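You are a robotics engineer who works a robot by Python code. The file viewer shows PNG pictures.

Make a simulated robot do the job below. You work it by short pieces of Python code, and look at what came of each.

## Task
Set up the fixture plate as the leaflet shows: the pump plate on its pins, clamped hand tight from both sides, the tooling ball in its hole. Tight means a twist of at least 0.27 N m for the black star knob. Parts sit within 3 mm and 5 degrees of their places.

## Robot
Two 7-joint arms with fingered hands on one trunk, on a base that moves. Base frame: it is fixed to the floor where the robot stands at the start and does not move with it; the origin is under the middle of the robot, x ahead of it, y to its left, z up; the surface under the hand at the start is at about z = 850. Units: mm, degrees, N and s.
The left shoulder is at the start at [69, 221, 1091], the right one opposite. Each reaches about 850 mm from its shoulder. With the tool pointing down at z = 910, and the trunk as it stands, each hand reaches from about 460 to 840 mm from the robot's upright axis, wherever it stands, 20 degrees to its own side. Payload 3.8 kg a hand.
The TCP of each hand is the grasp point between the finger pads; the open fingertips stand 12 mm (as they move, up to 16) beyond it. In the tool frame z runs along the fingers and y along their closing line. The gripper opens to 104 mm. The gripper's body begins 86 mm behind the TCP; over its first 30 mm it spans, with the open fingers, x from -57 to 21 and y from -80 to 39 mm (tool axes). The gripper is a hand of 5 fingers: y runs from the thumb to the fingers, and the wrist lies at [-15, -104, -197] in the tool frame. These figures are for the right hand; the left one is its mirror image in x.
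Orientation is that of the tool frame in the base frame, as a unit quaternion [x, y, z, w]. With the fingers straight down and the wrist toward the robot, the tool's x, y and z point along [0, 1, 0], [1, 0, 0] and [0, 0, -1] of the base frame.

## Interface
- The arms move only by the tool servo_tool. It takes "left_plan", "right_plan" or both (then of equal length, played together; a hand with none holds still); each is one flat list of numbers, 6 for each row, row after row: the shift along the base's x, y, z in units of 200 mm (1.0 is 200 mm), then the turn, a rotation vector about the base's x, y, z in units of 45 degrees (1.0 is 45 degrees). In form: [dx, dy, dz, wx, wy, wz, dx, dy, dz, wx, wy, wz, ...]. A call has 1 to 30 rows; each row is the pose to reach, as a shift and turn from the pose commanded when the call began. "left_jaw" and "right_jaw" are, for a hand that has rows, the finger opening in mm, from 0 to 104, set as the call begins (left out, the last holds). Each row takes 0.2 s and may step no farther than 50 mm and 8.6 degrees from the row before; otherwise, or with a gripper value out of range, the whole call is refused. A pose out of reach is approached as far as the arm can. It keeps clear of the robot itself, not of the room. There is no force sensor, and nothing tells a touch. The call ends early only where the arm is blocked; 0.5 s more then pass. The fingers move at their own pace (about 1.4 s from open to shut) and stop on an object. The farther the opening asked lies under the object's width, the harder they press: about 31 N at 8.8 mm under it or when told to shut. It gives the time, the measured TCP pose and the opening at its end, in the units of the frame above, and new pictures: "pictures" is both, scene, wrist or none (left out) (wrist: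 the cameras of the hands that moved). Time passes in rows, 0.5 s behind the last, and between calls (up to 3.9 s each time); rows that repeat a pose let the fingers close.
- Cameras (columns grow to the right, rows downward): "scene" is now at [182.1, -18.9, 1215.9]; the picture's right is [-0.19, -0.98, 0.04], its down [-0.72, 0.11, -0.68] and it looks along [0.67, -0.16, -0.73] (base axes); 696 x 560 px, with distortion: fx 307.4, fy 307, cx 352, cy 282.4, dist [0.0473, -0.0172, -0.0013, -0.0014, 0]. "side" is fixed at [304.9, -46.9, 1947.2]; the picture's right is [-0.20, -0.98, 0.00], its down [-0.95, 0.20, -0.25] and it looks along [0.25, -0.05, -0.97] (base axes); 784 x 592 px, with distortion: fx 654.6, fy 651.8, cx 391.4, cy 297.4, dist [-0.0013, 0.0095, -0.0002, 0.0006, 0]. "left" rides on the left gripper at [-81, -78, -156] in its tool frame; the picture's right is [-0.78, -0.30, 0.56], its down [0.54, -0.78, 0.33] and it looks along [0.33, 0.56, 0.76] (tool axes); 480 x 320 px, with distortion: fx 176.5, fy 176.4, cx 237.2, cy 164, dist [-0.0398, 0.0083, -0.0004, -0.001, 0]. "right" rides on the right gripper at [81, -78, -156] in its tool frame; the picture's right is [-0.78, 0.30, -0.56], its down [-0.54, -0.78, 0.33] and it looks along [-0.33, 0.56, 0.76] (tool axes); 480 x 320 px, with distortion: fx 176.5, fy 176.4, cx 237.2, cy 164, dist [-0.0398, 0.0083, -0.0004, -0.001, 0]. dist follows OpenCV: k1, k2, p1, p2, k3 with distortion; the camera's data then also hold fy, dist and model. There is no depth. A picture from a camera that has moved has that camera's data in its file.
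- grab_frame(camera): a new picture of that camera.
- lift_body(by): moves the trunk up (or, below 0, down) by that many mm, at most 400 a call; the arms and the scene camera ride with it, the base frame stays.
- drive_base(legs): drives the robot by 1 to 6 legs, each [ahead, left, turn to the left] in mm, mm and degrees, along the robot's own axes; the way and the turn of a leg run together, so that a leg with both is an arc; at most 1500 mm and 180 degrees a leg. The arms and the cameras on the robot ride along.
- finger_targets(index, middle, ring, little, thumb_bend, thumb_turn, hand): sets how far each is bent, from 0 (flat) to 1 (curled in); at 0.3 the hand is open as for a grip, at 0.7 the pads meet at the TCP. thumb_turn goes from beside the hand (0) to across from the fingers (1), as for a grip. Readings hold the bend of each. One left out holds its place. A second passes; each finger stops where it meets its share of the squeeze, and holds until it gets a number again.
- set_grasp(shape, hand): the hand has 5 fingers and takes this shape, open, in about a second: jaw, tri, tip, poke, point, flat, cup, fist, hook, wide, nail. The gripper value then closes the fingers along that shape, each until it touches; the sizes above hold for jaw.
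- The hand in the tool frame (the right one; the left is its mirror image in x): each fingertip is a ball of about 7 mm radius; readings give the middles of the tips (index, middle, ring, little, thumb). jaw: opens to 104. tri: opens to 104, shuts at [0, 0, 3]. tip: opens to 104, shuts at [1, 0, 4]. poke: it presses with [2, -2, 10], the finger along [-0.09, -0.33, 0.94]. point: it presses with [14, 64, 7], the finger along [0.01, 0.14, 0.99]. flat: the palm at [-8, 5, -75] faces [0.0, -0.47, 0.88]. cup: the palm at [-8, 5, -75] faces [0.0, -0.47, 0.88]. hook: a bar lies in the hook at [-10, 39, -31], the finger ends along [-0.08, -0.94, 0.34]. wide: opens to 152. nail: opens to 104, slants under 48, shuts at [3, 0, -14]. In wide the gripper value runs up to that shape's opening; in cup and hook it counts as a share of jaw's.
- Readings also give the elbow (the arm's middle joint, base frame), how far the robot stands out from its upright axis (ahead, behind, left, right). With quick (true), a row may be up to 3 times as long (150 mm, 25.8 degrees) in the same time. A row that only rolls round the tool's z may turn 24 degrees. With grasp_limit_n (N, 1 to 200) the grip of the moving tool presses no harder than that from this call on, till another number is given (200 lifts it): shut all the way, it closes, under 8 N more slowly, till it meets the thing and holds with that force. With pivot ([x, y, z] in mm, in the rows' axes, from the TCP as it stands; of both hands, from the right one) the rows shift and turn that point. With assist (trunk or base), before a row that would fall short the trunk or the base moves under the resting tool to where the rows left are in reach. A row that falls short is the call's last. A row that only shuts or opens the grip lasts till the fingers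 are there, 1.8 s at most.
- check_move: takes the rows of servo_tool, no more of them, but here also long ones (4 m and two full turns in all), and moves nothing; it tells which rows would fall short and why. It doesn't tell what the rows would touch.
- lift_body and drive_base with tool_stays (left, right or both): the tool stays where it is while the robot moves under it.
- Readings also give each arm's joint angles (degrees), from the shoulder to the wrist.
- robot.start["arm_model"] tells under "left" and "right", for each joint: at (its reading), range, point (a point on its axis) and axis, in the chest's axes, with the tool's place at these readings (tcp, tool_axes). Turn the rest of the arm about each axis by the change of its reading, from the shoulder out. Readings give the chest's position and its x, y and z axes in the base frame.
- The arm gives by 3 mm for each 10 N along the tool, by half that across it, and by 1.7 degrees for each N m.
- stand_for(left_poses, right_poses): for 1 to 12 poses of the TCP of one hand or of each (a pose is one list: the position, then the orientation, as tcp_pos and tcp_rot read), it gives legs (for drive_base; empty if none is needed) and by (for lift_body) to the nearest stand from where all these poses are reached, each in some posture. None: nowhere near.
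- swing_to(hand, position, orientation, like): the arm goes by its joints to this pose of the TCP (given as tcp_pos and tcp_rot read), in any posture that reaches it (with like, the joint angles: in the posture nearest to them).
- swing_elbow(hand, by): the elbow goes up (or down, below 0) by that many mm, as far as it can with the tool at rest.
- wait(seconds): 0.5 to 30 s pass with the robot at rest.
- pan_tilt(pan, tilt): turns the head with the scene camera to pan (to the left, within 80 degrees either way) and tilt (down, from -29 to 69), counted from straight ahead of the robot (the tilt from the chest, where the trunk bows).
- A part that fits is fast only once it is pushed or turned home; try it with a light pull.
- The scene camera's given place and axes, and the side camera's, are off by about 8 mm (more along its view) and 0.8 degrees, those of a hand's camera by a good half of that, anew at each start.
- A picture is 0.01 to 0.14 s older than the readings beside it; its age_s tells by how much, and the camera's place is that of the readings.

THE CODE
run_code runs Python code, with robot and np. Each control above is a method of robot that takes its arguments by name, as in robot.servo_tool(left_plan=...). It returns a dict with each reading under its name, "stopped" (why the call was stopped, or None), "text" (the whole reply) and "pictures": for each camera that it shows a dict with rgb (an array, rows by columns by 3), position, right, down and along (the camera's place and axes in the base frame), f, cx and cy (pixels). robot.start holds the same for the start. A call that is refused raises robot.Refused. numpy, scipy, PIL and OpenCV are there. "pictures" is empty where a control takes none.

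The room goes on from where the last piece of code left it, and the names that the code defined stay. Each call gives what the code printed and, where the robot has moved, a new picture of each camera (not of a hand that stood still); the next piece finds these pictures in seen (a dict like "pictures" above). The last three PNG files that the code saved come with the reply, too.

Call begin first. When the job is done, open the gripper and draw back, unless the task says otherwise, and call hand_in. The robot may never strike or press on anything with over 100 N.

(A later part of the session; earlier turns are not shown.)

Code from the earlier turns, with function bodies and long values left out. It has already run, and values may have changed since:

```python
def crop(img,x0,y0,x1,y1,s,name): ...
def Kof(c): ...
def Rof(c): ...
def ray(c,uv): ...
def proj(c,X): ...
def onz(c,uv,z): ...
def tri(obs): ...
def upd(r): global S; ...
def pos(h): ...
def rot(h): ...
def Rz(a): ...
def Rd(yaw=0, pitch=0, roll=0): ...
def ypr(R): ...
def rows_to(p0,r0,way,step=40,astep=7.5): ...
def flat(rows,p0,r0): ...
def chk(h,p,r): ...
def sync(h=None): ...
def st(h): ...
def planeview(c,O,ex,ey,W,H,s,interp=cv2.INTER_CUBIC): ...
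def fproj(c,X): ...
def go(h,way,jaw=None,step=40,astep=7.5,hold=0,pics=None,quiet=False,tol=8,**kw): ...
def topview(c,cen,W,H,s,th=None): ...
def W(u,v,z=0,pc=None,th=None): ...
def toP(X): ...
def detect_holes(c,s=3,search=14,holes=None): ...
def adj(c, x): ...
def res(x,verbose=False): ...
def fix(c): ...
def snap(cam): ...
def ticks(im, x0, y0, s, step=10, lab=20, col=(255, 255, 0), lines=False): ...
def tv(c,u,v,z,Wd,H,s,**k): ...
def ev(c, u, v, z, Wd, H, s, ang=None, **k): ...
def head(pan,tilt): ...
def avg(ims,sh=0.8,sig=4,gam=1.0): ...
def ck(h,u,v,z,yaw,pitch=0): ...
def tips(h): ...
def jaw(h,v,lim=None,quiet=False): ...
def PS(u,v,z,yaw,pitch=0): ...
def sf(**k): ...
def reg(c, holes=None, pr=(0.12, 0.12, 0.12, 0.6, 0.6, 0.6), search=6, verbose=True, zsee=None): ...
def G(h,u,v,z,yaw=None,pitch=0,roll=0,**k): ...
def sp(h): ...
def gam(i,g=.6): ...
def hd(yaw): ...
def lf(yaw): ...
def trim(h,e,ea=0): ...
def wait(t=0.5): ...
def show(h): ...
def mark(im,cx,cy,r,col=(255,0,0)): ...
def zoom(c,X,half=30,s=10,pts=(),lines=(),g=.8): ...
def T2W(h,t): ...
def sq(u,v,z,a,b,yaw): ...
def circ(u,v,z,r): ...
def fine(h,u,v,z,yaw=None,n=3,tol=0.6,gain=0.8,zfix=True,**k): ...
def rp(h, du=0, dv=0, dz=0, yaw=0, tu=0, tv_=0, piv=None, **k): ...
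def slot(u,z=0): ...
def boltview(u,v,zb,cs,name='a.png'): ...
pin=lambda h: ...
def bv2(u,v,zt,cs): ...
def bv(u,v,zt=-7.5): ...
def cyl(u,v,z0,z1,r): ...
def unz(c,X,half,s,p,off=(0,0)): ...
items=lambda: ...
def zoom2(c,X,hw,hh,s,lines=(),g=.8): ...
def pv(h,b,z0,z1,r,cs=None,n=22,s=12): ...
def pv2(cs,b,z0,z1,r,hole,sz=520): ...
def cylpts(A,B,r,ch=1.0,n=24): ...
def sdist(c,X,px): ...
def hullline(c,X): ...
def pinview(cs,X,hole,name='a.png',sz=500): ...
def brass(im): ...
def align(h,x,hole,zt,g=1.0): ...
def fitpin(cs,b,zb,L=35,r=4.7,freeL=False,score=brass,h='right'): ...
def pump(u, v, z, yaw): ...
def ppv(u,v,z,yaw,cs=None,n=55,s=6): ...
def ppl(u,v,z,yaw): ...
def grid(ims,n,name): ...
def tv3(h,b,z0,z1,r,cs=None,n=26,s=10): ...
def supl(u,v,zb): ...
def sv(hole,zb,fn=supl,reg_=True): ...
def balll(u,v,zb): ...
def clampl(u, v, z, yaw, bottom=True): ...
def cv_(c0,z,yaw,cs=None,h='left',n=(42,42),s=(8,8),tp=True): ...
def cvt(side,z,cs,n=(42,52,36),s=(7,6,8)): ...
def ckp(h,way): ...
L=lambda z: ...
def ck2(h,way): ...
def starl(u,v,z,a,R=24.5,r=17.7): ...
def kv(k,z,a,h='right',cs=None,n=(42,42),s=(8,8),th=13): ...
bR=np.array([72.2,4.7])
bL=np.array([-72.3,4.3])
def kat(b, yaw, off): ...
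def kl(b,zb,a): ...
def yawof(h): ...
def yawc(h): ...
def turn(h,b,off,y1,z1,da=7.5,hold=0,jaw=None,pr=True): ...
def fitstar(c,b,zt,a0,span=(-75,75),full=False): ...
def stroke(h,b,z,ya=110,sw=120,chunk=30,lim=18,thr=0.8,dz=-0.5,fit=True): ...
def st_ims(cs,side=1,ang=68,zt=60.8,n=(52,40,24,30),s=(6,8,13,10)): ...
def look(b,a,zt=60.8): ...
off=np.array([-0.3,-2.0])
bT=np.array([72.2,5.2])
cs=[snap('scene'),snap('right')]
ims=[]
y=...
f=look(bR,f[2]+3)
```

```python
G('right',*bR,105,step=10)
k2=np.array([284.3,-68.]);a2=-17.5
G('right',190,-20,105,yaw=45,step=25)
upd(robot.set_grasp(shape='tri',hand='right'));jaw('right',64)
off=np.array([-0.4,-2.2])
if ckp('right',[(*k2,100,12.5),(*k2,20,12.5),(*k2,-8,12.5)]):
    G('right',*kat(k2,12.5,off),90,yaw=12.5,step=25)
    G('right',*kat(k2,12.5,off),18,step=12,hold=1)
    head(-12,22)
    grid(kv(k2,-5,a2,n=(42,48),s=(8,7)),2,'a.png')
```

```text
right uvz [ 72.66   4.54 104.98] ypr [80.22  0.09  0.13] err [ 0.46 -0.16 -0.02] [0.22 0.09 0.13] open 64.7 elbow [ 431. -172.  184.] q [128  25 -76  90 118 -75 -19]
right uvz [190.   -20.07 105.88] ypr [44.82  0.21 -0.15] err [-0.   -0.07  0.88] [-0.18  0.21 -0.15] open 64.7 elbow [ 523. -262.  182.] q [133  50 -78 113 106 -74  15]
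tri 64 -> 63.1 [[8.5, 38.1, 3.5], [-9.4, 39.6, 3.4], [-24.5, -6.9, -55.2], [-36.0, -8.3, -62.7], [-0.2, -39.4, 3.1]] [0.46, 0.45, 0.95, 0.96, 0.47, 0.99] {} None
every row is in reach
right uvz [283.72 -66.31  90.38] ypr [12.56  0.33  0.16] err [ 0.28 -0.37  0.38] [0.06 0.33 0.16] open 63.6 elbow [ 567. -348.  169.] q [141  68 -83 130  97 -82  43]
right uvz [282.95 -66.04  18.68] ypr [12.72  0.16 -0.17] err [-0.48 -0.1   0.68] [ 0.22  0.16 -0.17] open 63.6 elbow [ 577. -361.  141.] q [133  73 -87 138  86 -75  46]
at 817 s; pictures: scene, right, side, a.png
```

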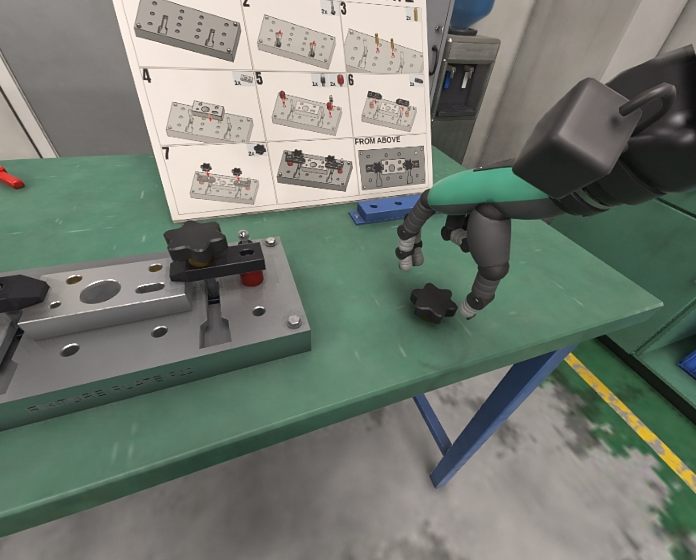

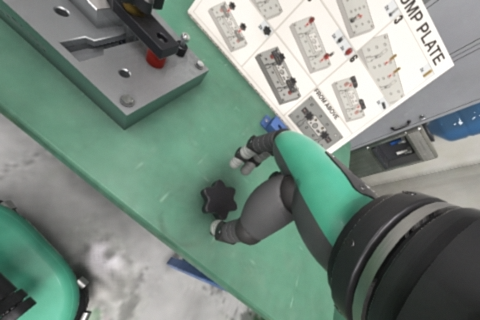

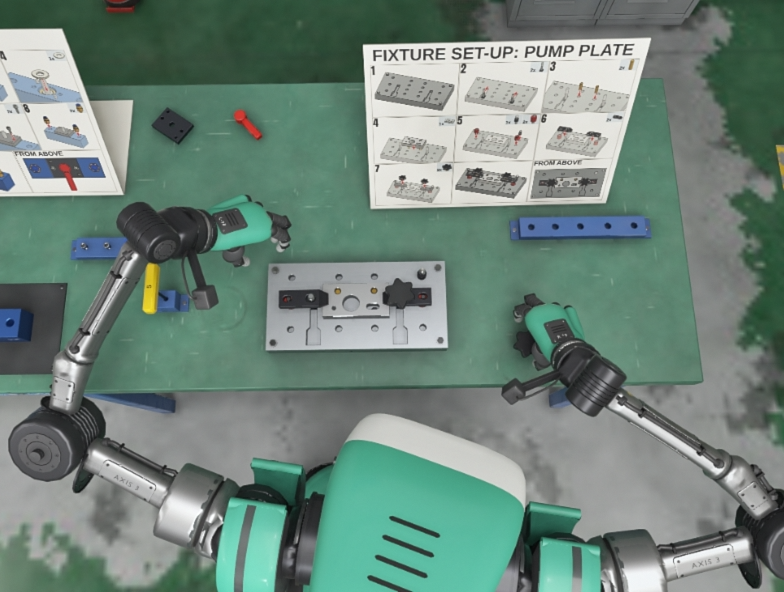

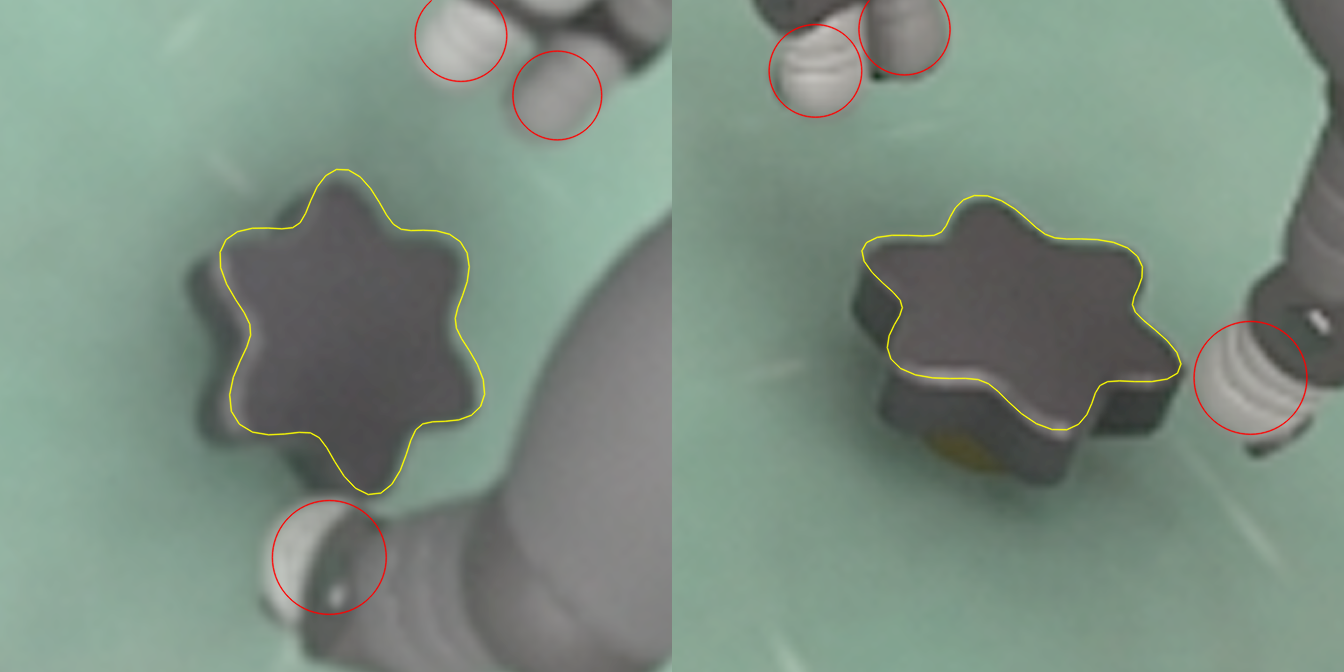

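```python
if ckp('left',[(-190,70,140,-50),(-250,80,160,-40)]):
    G('left',-190,70,140,yaw=-50,step=20);G('left',-250,80,160,yaw=-40,step=20)
k2=k2+[-0.2,-0.6]
G('right',*kat(k2,12.5,off),-8.3,step=5,hold=1)
jaw('right',0,lim=6);jaw('right',0,lim=16)
ims=kv(k2,-5,a2,n=(40,48),s=(8,7))
G('right',*kat(k2,12.5,off),1.7,step=3,hold=1)
ims+=kv(k2,5,a2,n=(40,48),s=(8,7))
grid(ims,2,'a.png');show('right')
```

```text
every row is in reach
left uvz [-191.87   69.75  140.88] ypr [-49.84   0.22  -0.06] err [-1.87 -0.25  0.88] [ 0.16  0.22 -0.06] open 41.6 elbow [-406. -225.  146.] q [143  78 -85  98 113 -88 -13]
left uvz [-251.09   80.63  159.18] ypr [-40.13   0.18   0.18] err [-1.09  0.63 -0.82] [-0.13  0.18  0.18] open 41.6 elbow [-409. -232.  148.] q [144  79 -83  91 108 -93 -12]
right uvz [283.05 -66.03  -7.42] ypr [12.72  0.16 -0.17] err [-0.18  0.51  0.88] [ 0.22  0.16 -0.17] open 63.6 elbow [ 575. -361.  132.] q [130  74 -89 140  82 -72  47]
tri 0 -> 37.8 [[8.4, 25.9, 3.2], [-9.1, 24.8, 3.5], [-25.4, -7.2, -60.3], [-36.2, -7.4, -66.3], [-0.4, -27.4, 3.9]] [0.56, 0.57, 0.99, 1.0, 0.55, 1.0] {} None
tri 0 -> 35.2 [[8.9, 24.9, 3.4], [-8.4, 22.9, 3.6], [-25.1, -6.3, -65.2], [-36.2, -5.9, -69.9], [-0.4, -25.8, 2.8]] [0.56, 0.58, 1.0, 1.0, 0.55, 1.0] {} None
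right uvz [283.89 -66.17   1.58] ypr [12.72  0.16 -0.17] err [ 0.66  0.37 -0.12] [ 0.22  0.16 -0.17] open 33.9 elbow [ 578. -361.  136.] q [131  74 -88 139  83 -73  47]
    tri open 33.9 I [ 9.1 24.2  4.2] M [-9.3 22.7  4.5] T [  0.  -26.6   2.8] [0.56, 0.57, 1.0, 1.0, 0.55, 1.0]
at 825 s; pictures: scene, right, left, side, a.png
```

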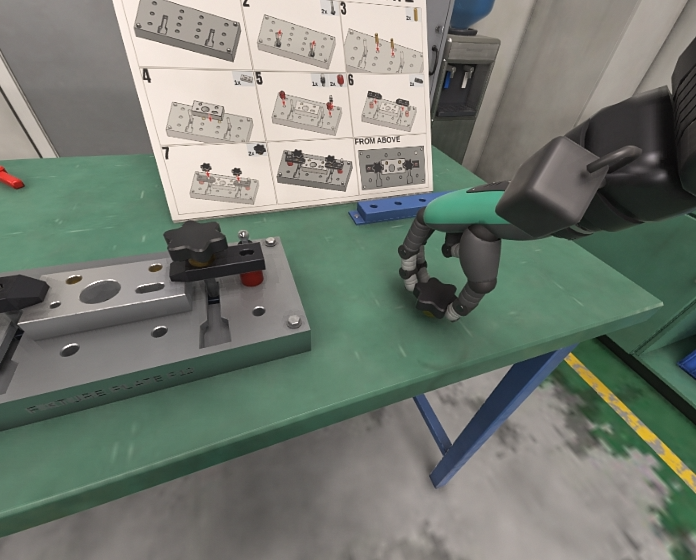

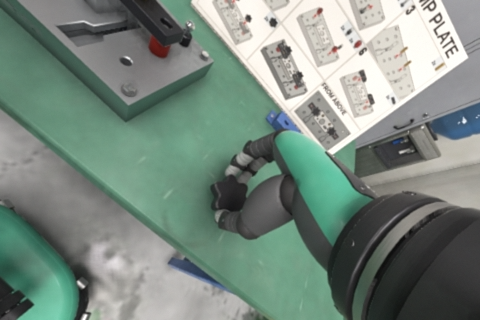

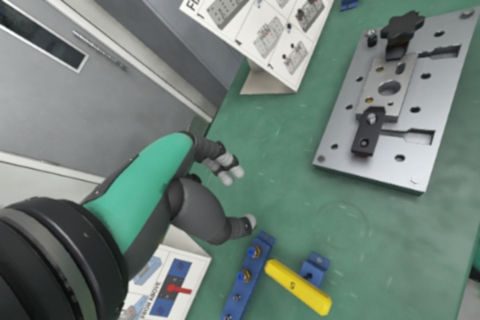

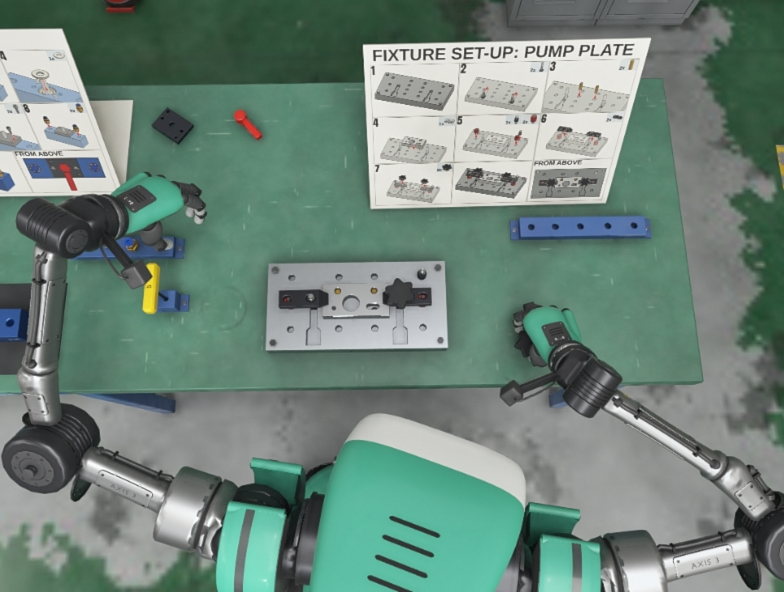

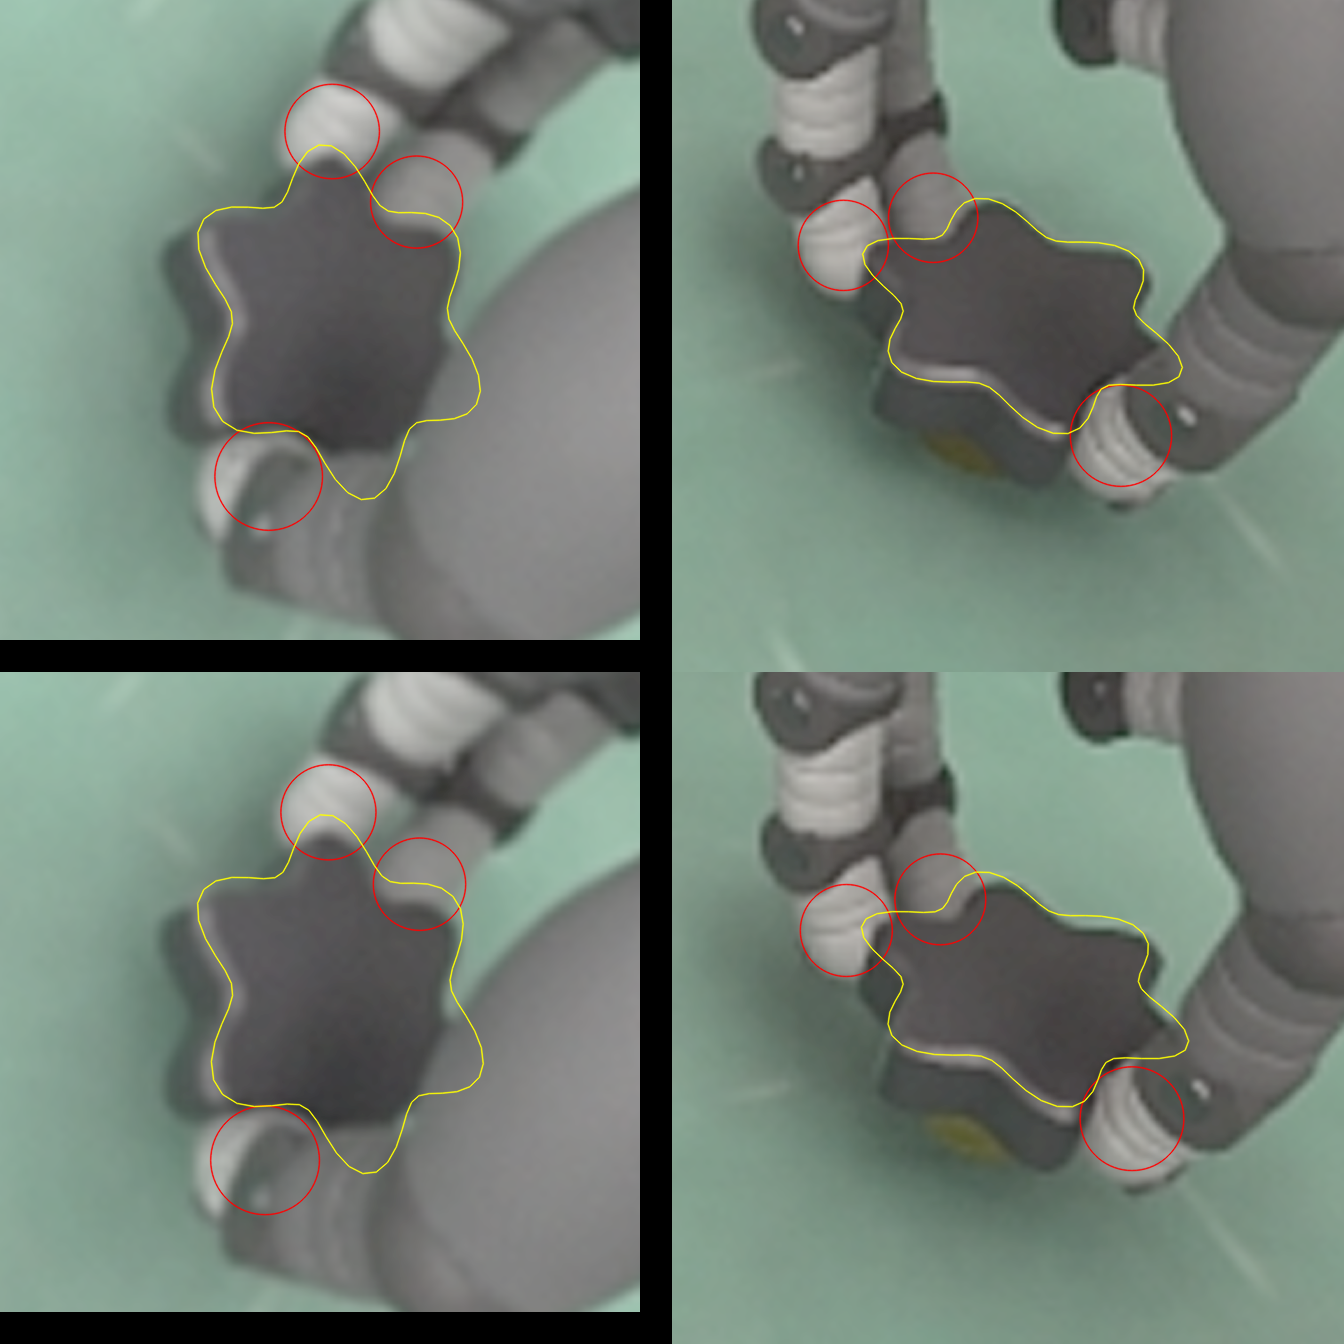

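```python
off=np.array([-0.6,-2.8])
if ckp('right',[(*k2,115,12.5),(100,-10,118,20),(*bL,110,25),(*bL,82,25),(*bL,82,70),(*bL,82,115),(*bL,58,115),(*bL,58,60),(*bL,58,0)]):
    G('right',*kat(k2,12.5,off),115,step=20)
    G('right',100,-10,118,yaw=20,step=25)
    head(28,18)
    G('right',*kat(bL,25,off),112,yaw=25,step=25)
    G('right',*kat(bL,25,off),82,step=8,hold=1)
    cA=snap('scene');cAw=snap('right');cAl=snap('left')
    turn('right',bL,off,112,82,hold=1);sp('right')
    cB=snap('scene');cBw=snap('right');cBl=snap('left')
    ims=[zoom(c,W(*bL,62),44,7,[],kl(bL,57.8,a),g=.55) for c,a in((cA,-5),(cB,82))]+[zoom(cAw,W(*bL,72),38,8,[],kl(bL,57.8,-5),g=.55)]
    ims+=[zoom(c,W(*bL,62),30,10,[],kl(bL,57.8,a),g=.55) for c,a in((cAl,-5),(cBl,82))]+[zoom(cBw,W(*bL,72),38,8,[],kl(bL,57.8,82),g=.55)]
    grid(ims,3,'a.png');print(toP(cB['position']))
```

```text
every row is in reach
right uvz [283.5  -66.25 116.28] ypr [12.72  0.16 -0.17] err [ 0.59 -0.25  1.28] [ 0.22  0.16 -0.17] open 34.3 elbow [ 564. -341.  177.] q [144  66 -82 126 100 -84  42]
right uvz [ 98.81  -9.59 118.28] ypr [20.27 -0.22  0.26] err [-1.19  0.41  0.28] [ 0.27 -0.22  0.26] open 34.7 elbow [ 449. -216.  242.] q [143  30 -85 109  94 -78  54]
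right uvz [-75.94   7.02 113.38] ypr [25.15  0.05 -0.25] err [-1.91  0.44  1.38] [ 0.15  0.05 -0.25] open 34.2 elbow [ 294. -169.  252.] q [143  -1 -85  83  92 -76  56]
right uvz [-73.09   5.42  82.88] ypr [25.24  0.18  0.14] err [ 0.93 -1.17  0.88] [0.24 0.18 0.14] open 34.3 elbow [ 297. -168.  248.] q [142   0 -88  87  90 -72  59]
yaw cmd 112.0 lag 0.20  z 83.5 err [0.1 1.1 1.5] open 34.9 [[8.7, 25.0, 4.3], [-9.3, 22.7, 4.5], [-0.6, -26.7, 2.9]]
right uvz [-74.52   3.83  83.48] ypr [112.2    0.35   0.08] err [0.15 1.13 1.48] [0.2  0.35 0.08] open 34.9 elbow [ 265. -140.  186.] q [127  -9 -79  54 129 -84 -53]
[  42.98 -244.65  233.31]
at 838 s; pictures: scene, right, side, a.png
```

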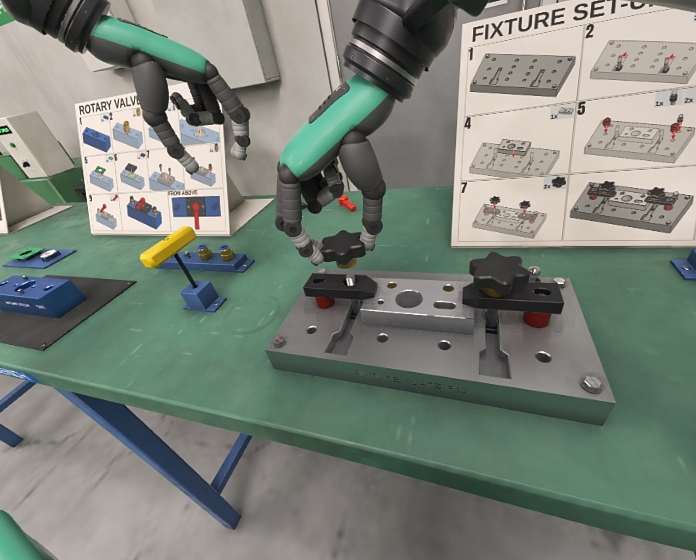

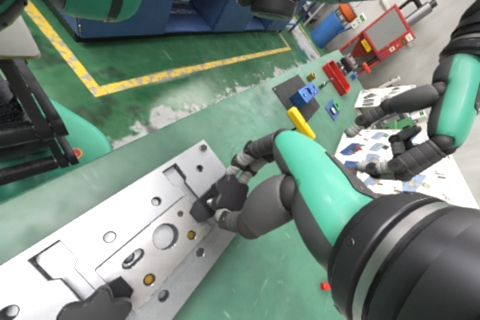

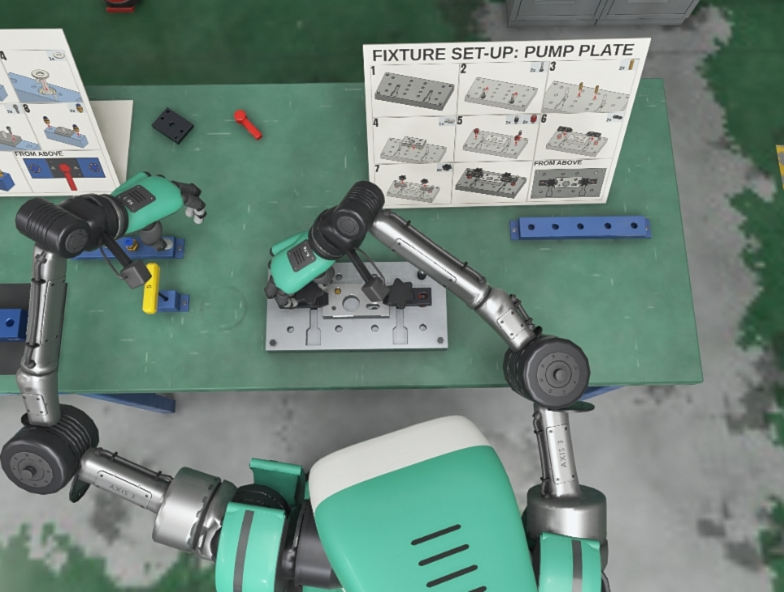

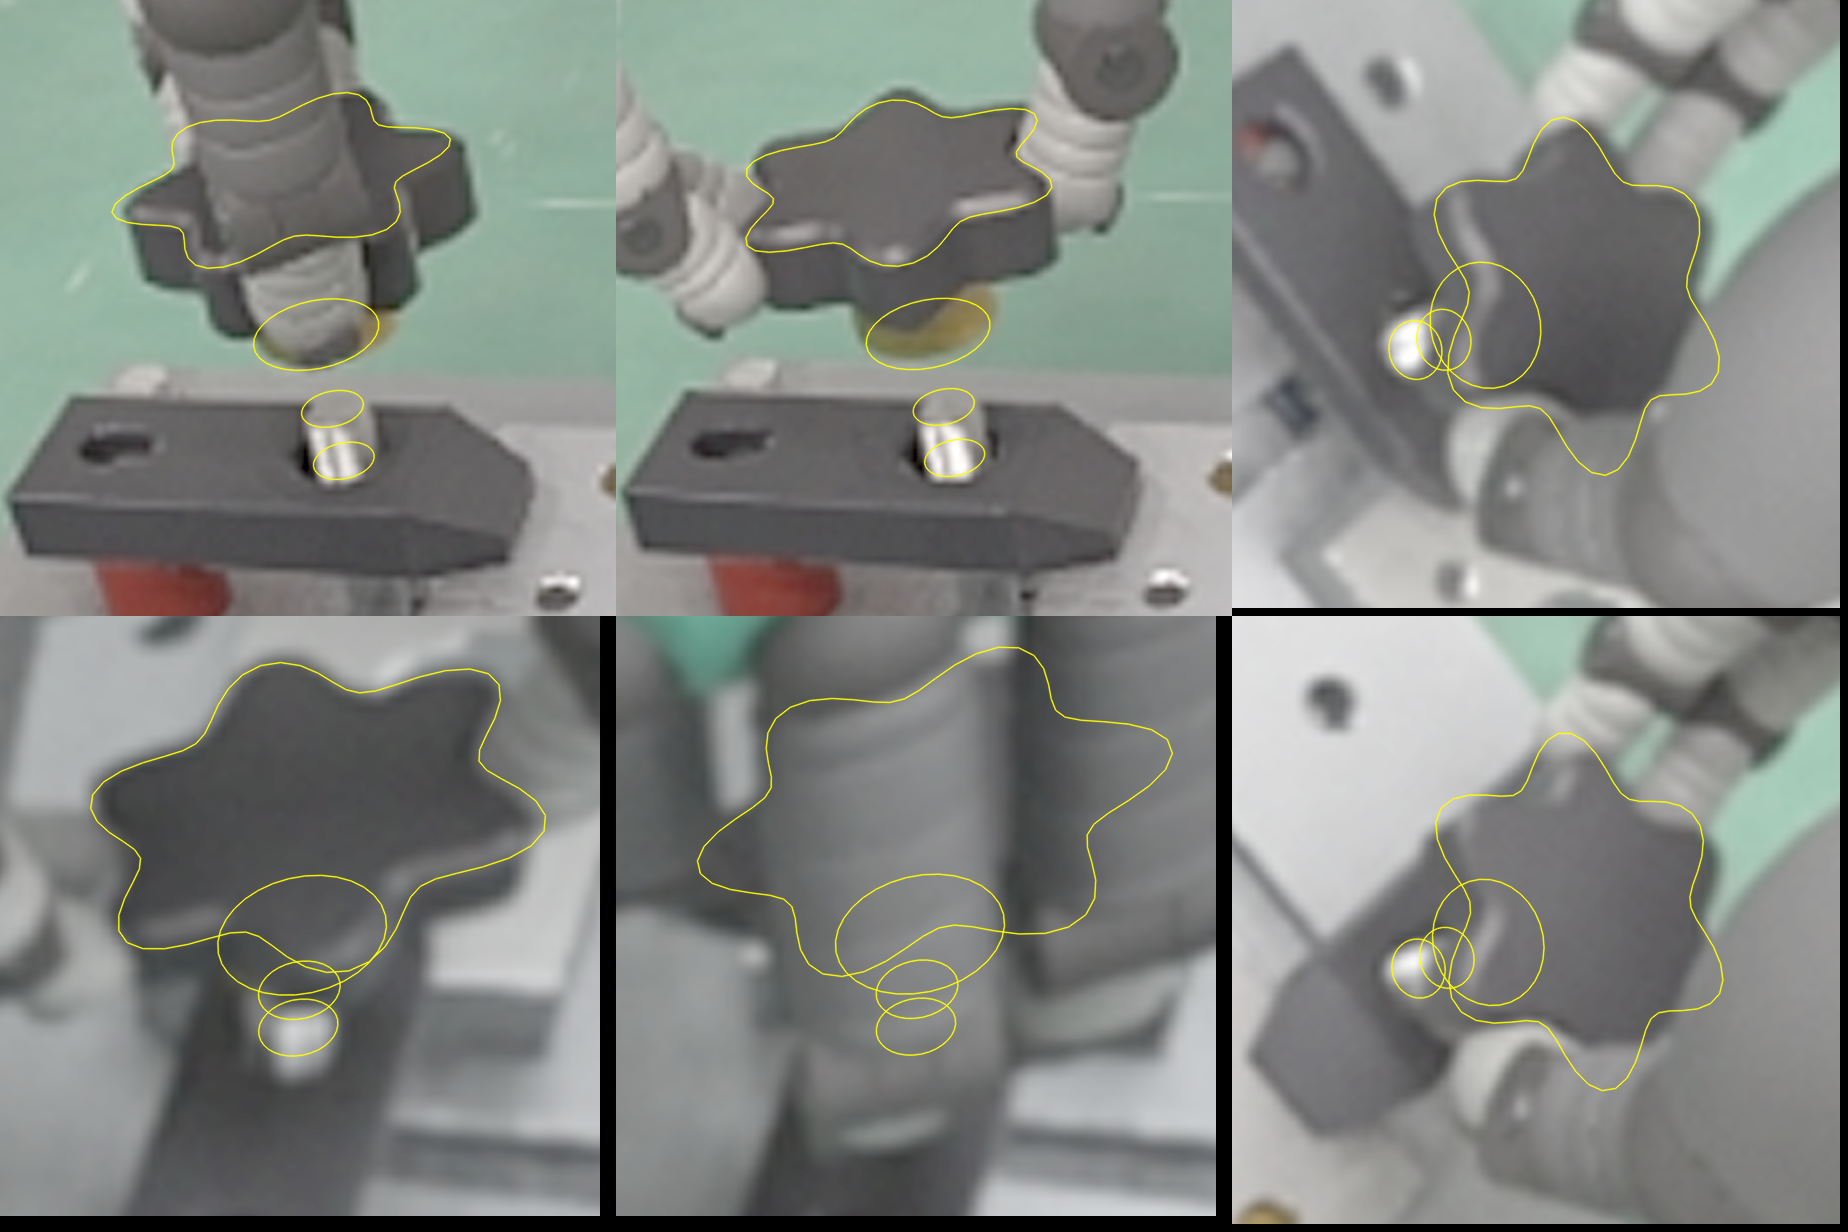

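```python
off=np.array([-1.5,-2.8])
ims=[]
turn('right',bL,off,112,76)
for z in (72,69.5,67.5,65.5,64,62.5):
    turn('right',bL,off,112,z+0.8,pr=False);turn('right',bL,off,112,z,hold=1)
    c=snap('scene');f=fitstar(c,bL,z+3,82,span=(-50,50));print('    ',f)
    ims.append(zoom(c,W(*bL,54),42,7,[],kl(bL,z-24,82)[:2],g=.55))
    if f[1]-z>5.3 : break
grid(ims,3,'a.png')
```

```text
yaw cmd 112.0 lag 0.32  z 75.4 err [-0.3 -0.7 -0.6] open 34.9 [[8.7, 25.0, 4.3], [-9.3, 22.7, 4.5], [-0.6, -26.7, 2.9]]
yaw cmd 112.0 lag 0.32  z 73.0 err [-0.2 -1.1  1. ] open 34.6 [[8.7, 25.0, 4.3], [-9.3, 22.7, 4.5], [-0.6, -26.7, 2.9]]
     [-0.58 73.97 76.52 44.32]
yaw cmd 112.0 lag 0.32  z 70.3 err [0.4 0.9 0.8] open 34.6 [[8.7, 25.0, 4.3], [-9.3, 22.7, 4.5], [-0.6, -26.7, 2.9]]
     [-0.39 72.46 77.08 45.3 ]
yaw cmd 112.0 lag 0.32  z 68.4 err [ 0.3 -0.4  0.9] open 34.6 [[8.7, 25.0, 4.3], [-9.3, 22.7, 4.5], [-0.6, -26.7, 2.9]]
     [-0.25 70.12 77.19 43.94]
yaw cmd 112.0 lag 0.32  z 66.1 err [0.9 0.2 0.6] open 34.2 [[8.7, 25.0, 4.3], [-9.3, 22.7, 4.5], [-0.6, -26.7, 2.9]]
     [ 0.18 68.57 78.05 44.58]
yaw cmd 112.0 lag 0.32  z 65.5 err [ 0.4 -1.2  1.5] open 34.6 [[8.7, 25.0, 4.3], [-9.3, 22.7, 4.5], [-0.6, -26.7, 2.9]]
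     [-0.86 67.04 77.74 44.96]
yaw cmd 112.0 lag 0.20  z 65.5 err [-0.4 -0.   3. ] open 34.1 [[8.9, 24.3, 4.1], [-9.3, 22.7, 4.5], [-0.6, -26.7, 2.9]]
     [-0.86 67.13 77.65 44.12]
at 846 s; pictures: scene, right, side, a.png
```

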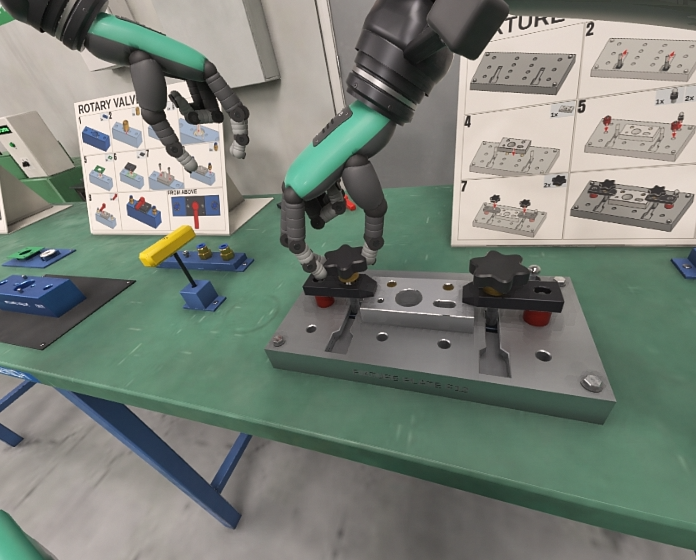

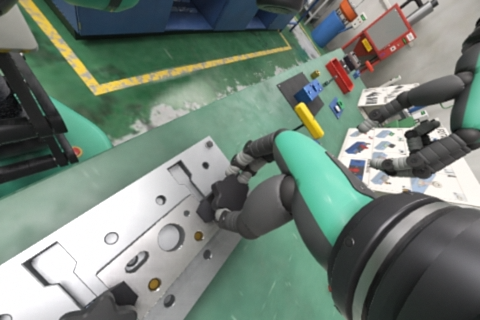

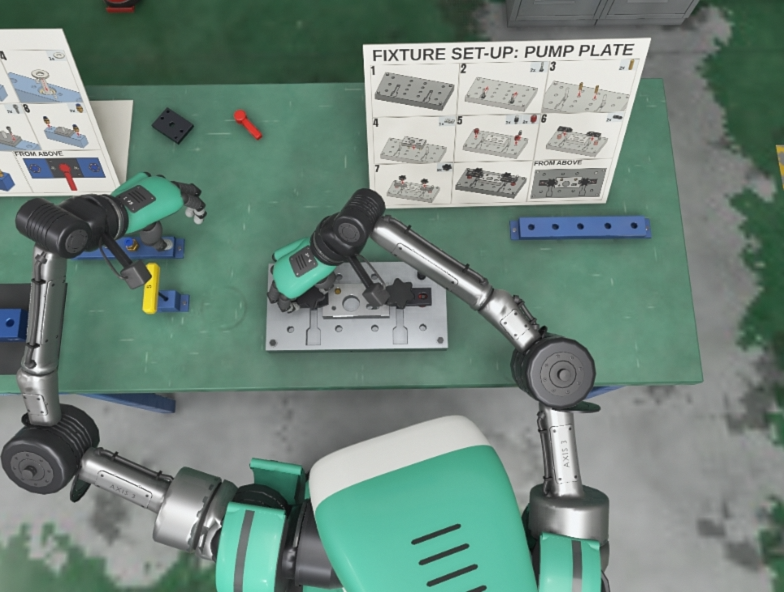

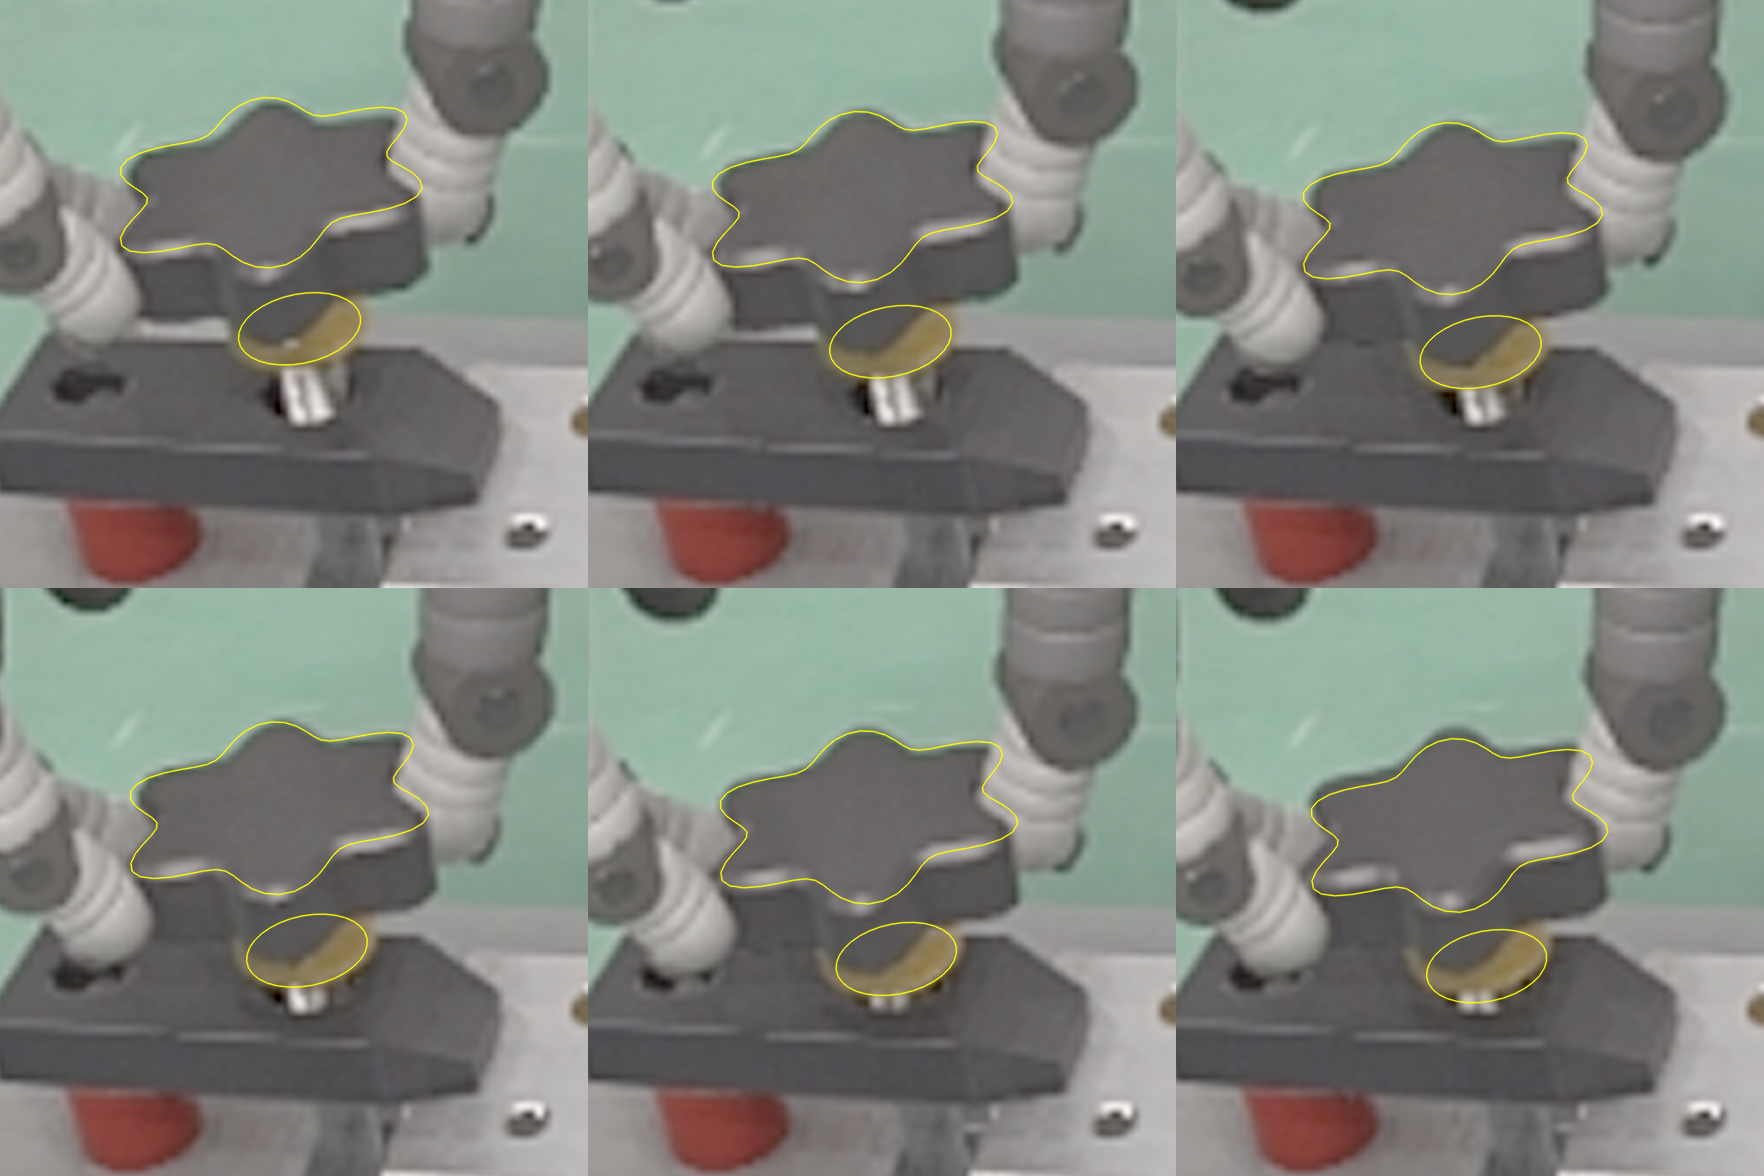

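```python
bLt=np.array([-72.3,4.8])
ims=[]
for y in (82,52,22,-4):
    lag=turn('right',bLt,off,y,62.9)
    c=snap('scene')
    ims.append(zoom(c,W(*bL,50),44,6,[],kl(bL,40,y-34)[:2],g=.55))
    if lag>1.0: break
for z in (67.5,64.2):
    turn('right',bLt,off,y,z,hold=1)
    c=snap('scene')
    ims.append(zoom(c,W(*bL,50),44,6,[],kl(bL,40,y-34)[:2],g=.55))
grid(ims,3,'a.png');sp('right')
```

```text
yaw cmd 82.0 lag 0.31  z 64.8 err [-0.2 -1.4  1.9] open 33.9 [[8.9, 24.3, 4.1], [-9.3, 22.7, 4.5], [1.5, -26.1, 2.9]]
yaw cmd 52.0 lag 0.09  z 65.2 err [ 0.3 -1.3  2.3] open 34.1 [[8.9, 24.3, 4.1], [-8.3, 23.1, 4.2], [-0.1, -25.5, 3.6]]
yaw cmd 22.0 lag 0.06  z 64.6 err [-0.5 -0.3  1.7] open 33.7 [[8.9, 24.3, 4.1], [-8.7, 23.5, 4.1], [1.2, -25.1, 2.9]]
yaw cmd -4.0 lag 0.07  z 65.5 err [ 0.  -0.3  2.6] open 33.9 [[7.6, 24.5, 4.2], [-8.7, 23.5, 4.1], [-0.6, -25.9, 3.2]]
yaw cmd -4.0 lag 0.39  z 66.8 err [-0.8 -0.8 -0.7] open 33.4 [[8.2, 25.3, 3.6], [-8.7, 23.5, 4.1], [-0.6, -25.9, 3.2]]
yaw cmd -4.0 lag 0.23  z 65.2 err [ 0.6 -0.6  1. ] open 33.9 [[8.2, 25.3, 3.6], [-8.7, 23.5, 4.1], [-0.6, -25.9, 3.2]]
right uvz [-72.99   7.06  65.18] ypr [-3.77  0.16  0.02] err [ 0.61 -0.63  0.98] [0.23 0.16 0.02] open 33.9 elbow [ 256. -176.  256.] q [146  -9 -92  82  88 -85  87]
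at 853 s; pictures: scene, right, side, a.png
```

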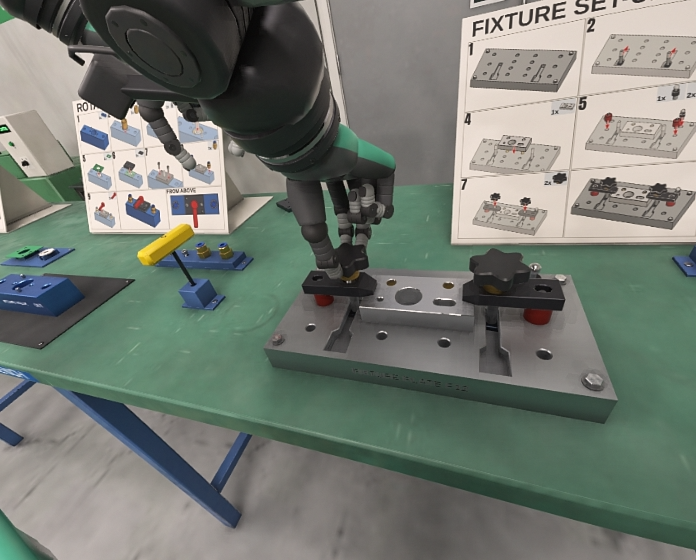

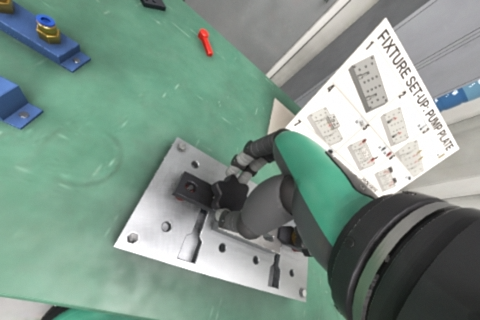

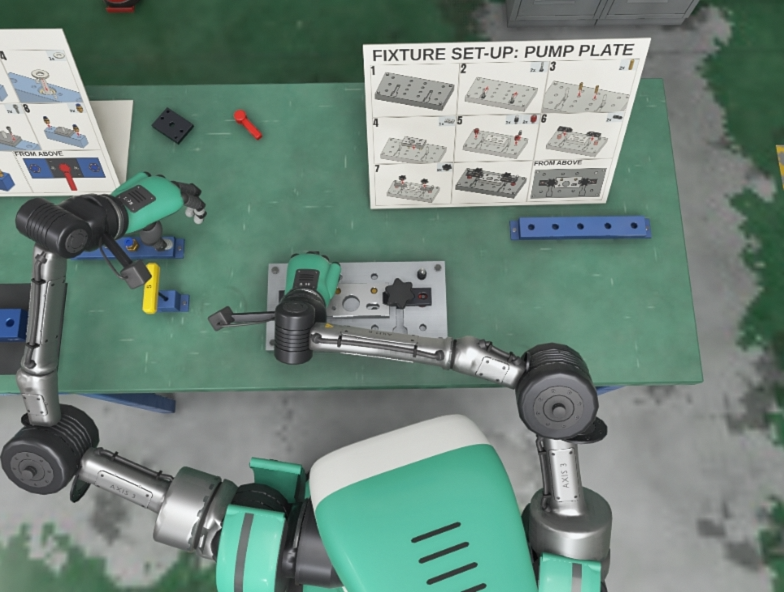

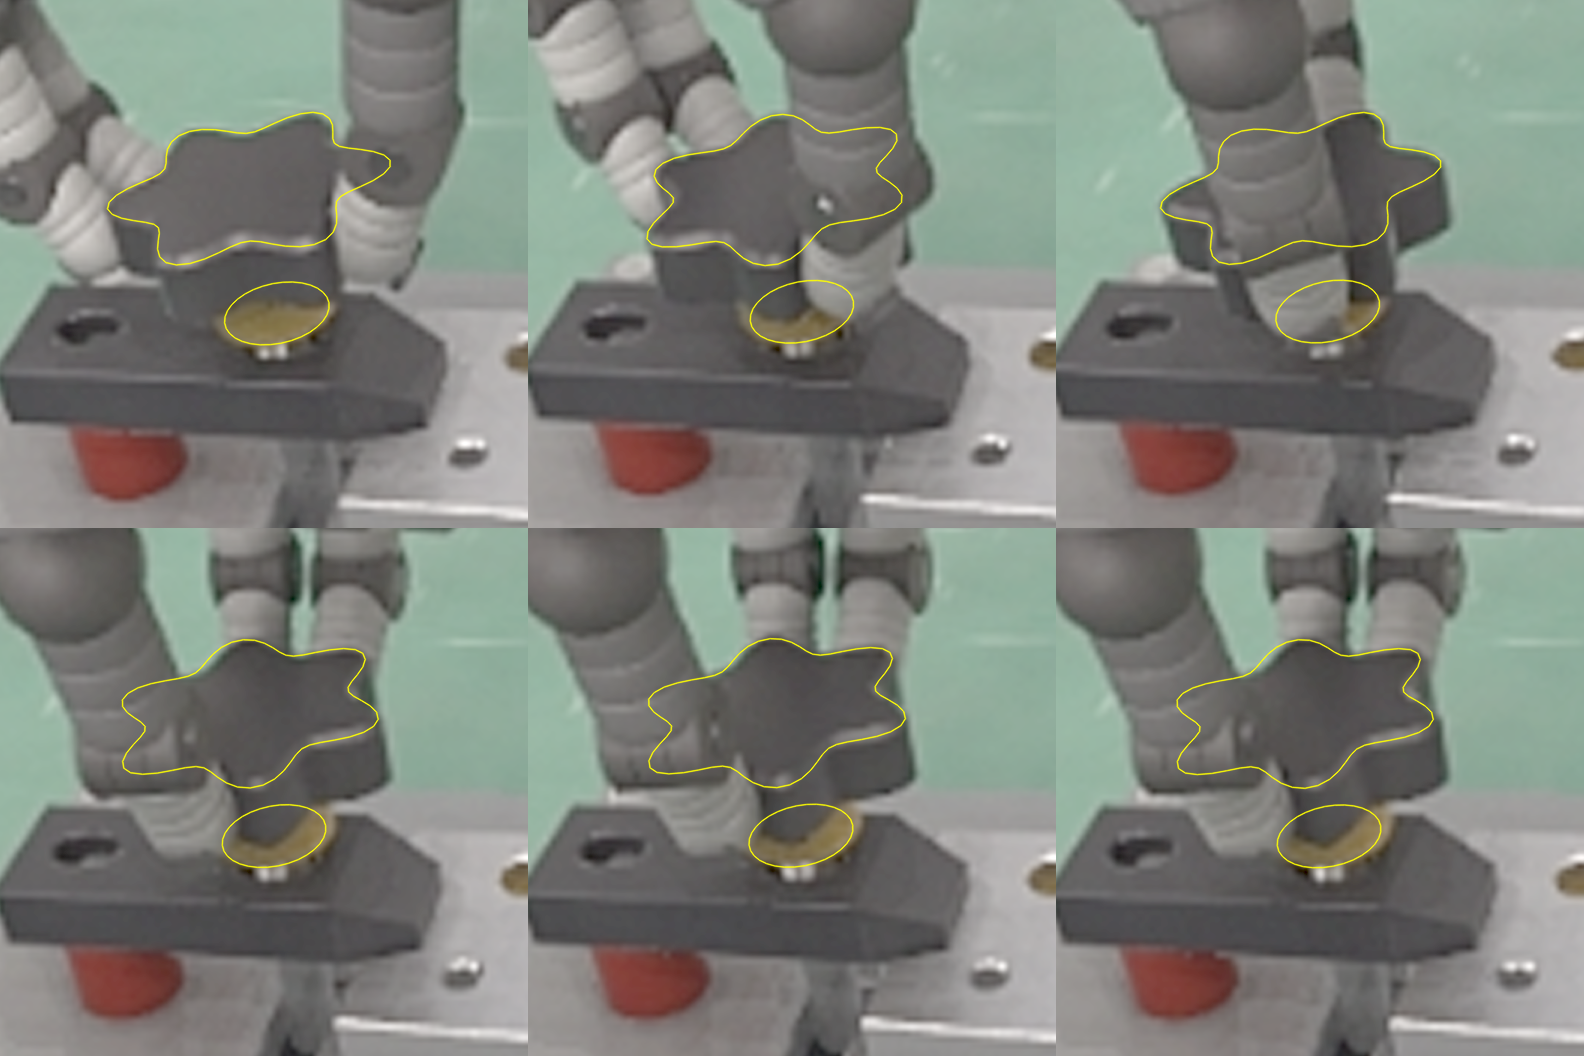

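```python
off=np.array([-0.4,-2.4]);z=64.0;ya=112;ims=[]
for i in range(5):
    t,c0,f,ya=stroke('right',bLt,z,ya=ya,sw=121,chunk=30.25,thr=0.7,lim=16)
    ya-=0.5
    ims.append(zoom(c0,W(*bL,48),44,6,[],kl(bLt+[f[0],0],f[1]-27,f[2])[:2]+clampl(-72,5,34,-90)[:1],g=.55))
    z-=0.5
    if t: break
grid(ims,3,'a.png')
```

```text
z 64.0 fit [-0.89 65.98 81.45 45.66] ya 112 -> -9 l0 0.32 open 33.8 [0.44, 0.18, 0.07, 0.07] E [-0.1 -0.3  0.7] [[8.3, 22.3, 4.5], [-8.5, 22.4, 3.6], [-0.2, -27.3, 3.0]]
z 63.5 fit [-0.28 65.9  84.23 45.86] ya 114.2 -> -6.8 l0 0.08 open 34.7 [-0.13, -0.12, -0.09, 0.32] E [-0.5  0.5  0.8] [[7.7, 22.5, 3.5], [-8.4, 23.1, 4.0], [0.7, -27.2, 3.1]]
z 63.0 fit [-0.01 65.63 84.18 45.24] ya 113.7 -> -7.3 l0 0.01 open 35.5 [0.37, 0.23, -0.16, 0.34] E [0.6 0.1 0.8] [[9.6, 24.4, 3.7], [-9.6, 24.3, 3.6], [0.5, -26.9, 3.5]]
z 62.5 fit [ 0.16 65.19 84.25 46.32] ya 114.2 -> -6.8 l0 -0.04 open 33.5 [0.11, 0.24, 0.4, 0.33] E [-0.2 -0.5  0.6] [[9.4, 22.2, 4.4], [-9.2, 23.2, 3.9], [0.4, -26.8, 2.9]]
z 62.0 fit [-0.34 64.27 84.63 44.34] ya 113.7 -> -7.3 l0 0.12 open 32.7 [0.25, -0.13, 0.41, 0.25] E [0.2 0.1 1.1] [[9.7, 21.4, 3.2], [-7.9, 22.0, 4.0], [1.0, -27.4, 3.0]]
at 927 s; pictures: scene, right, side, a.png
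```

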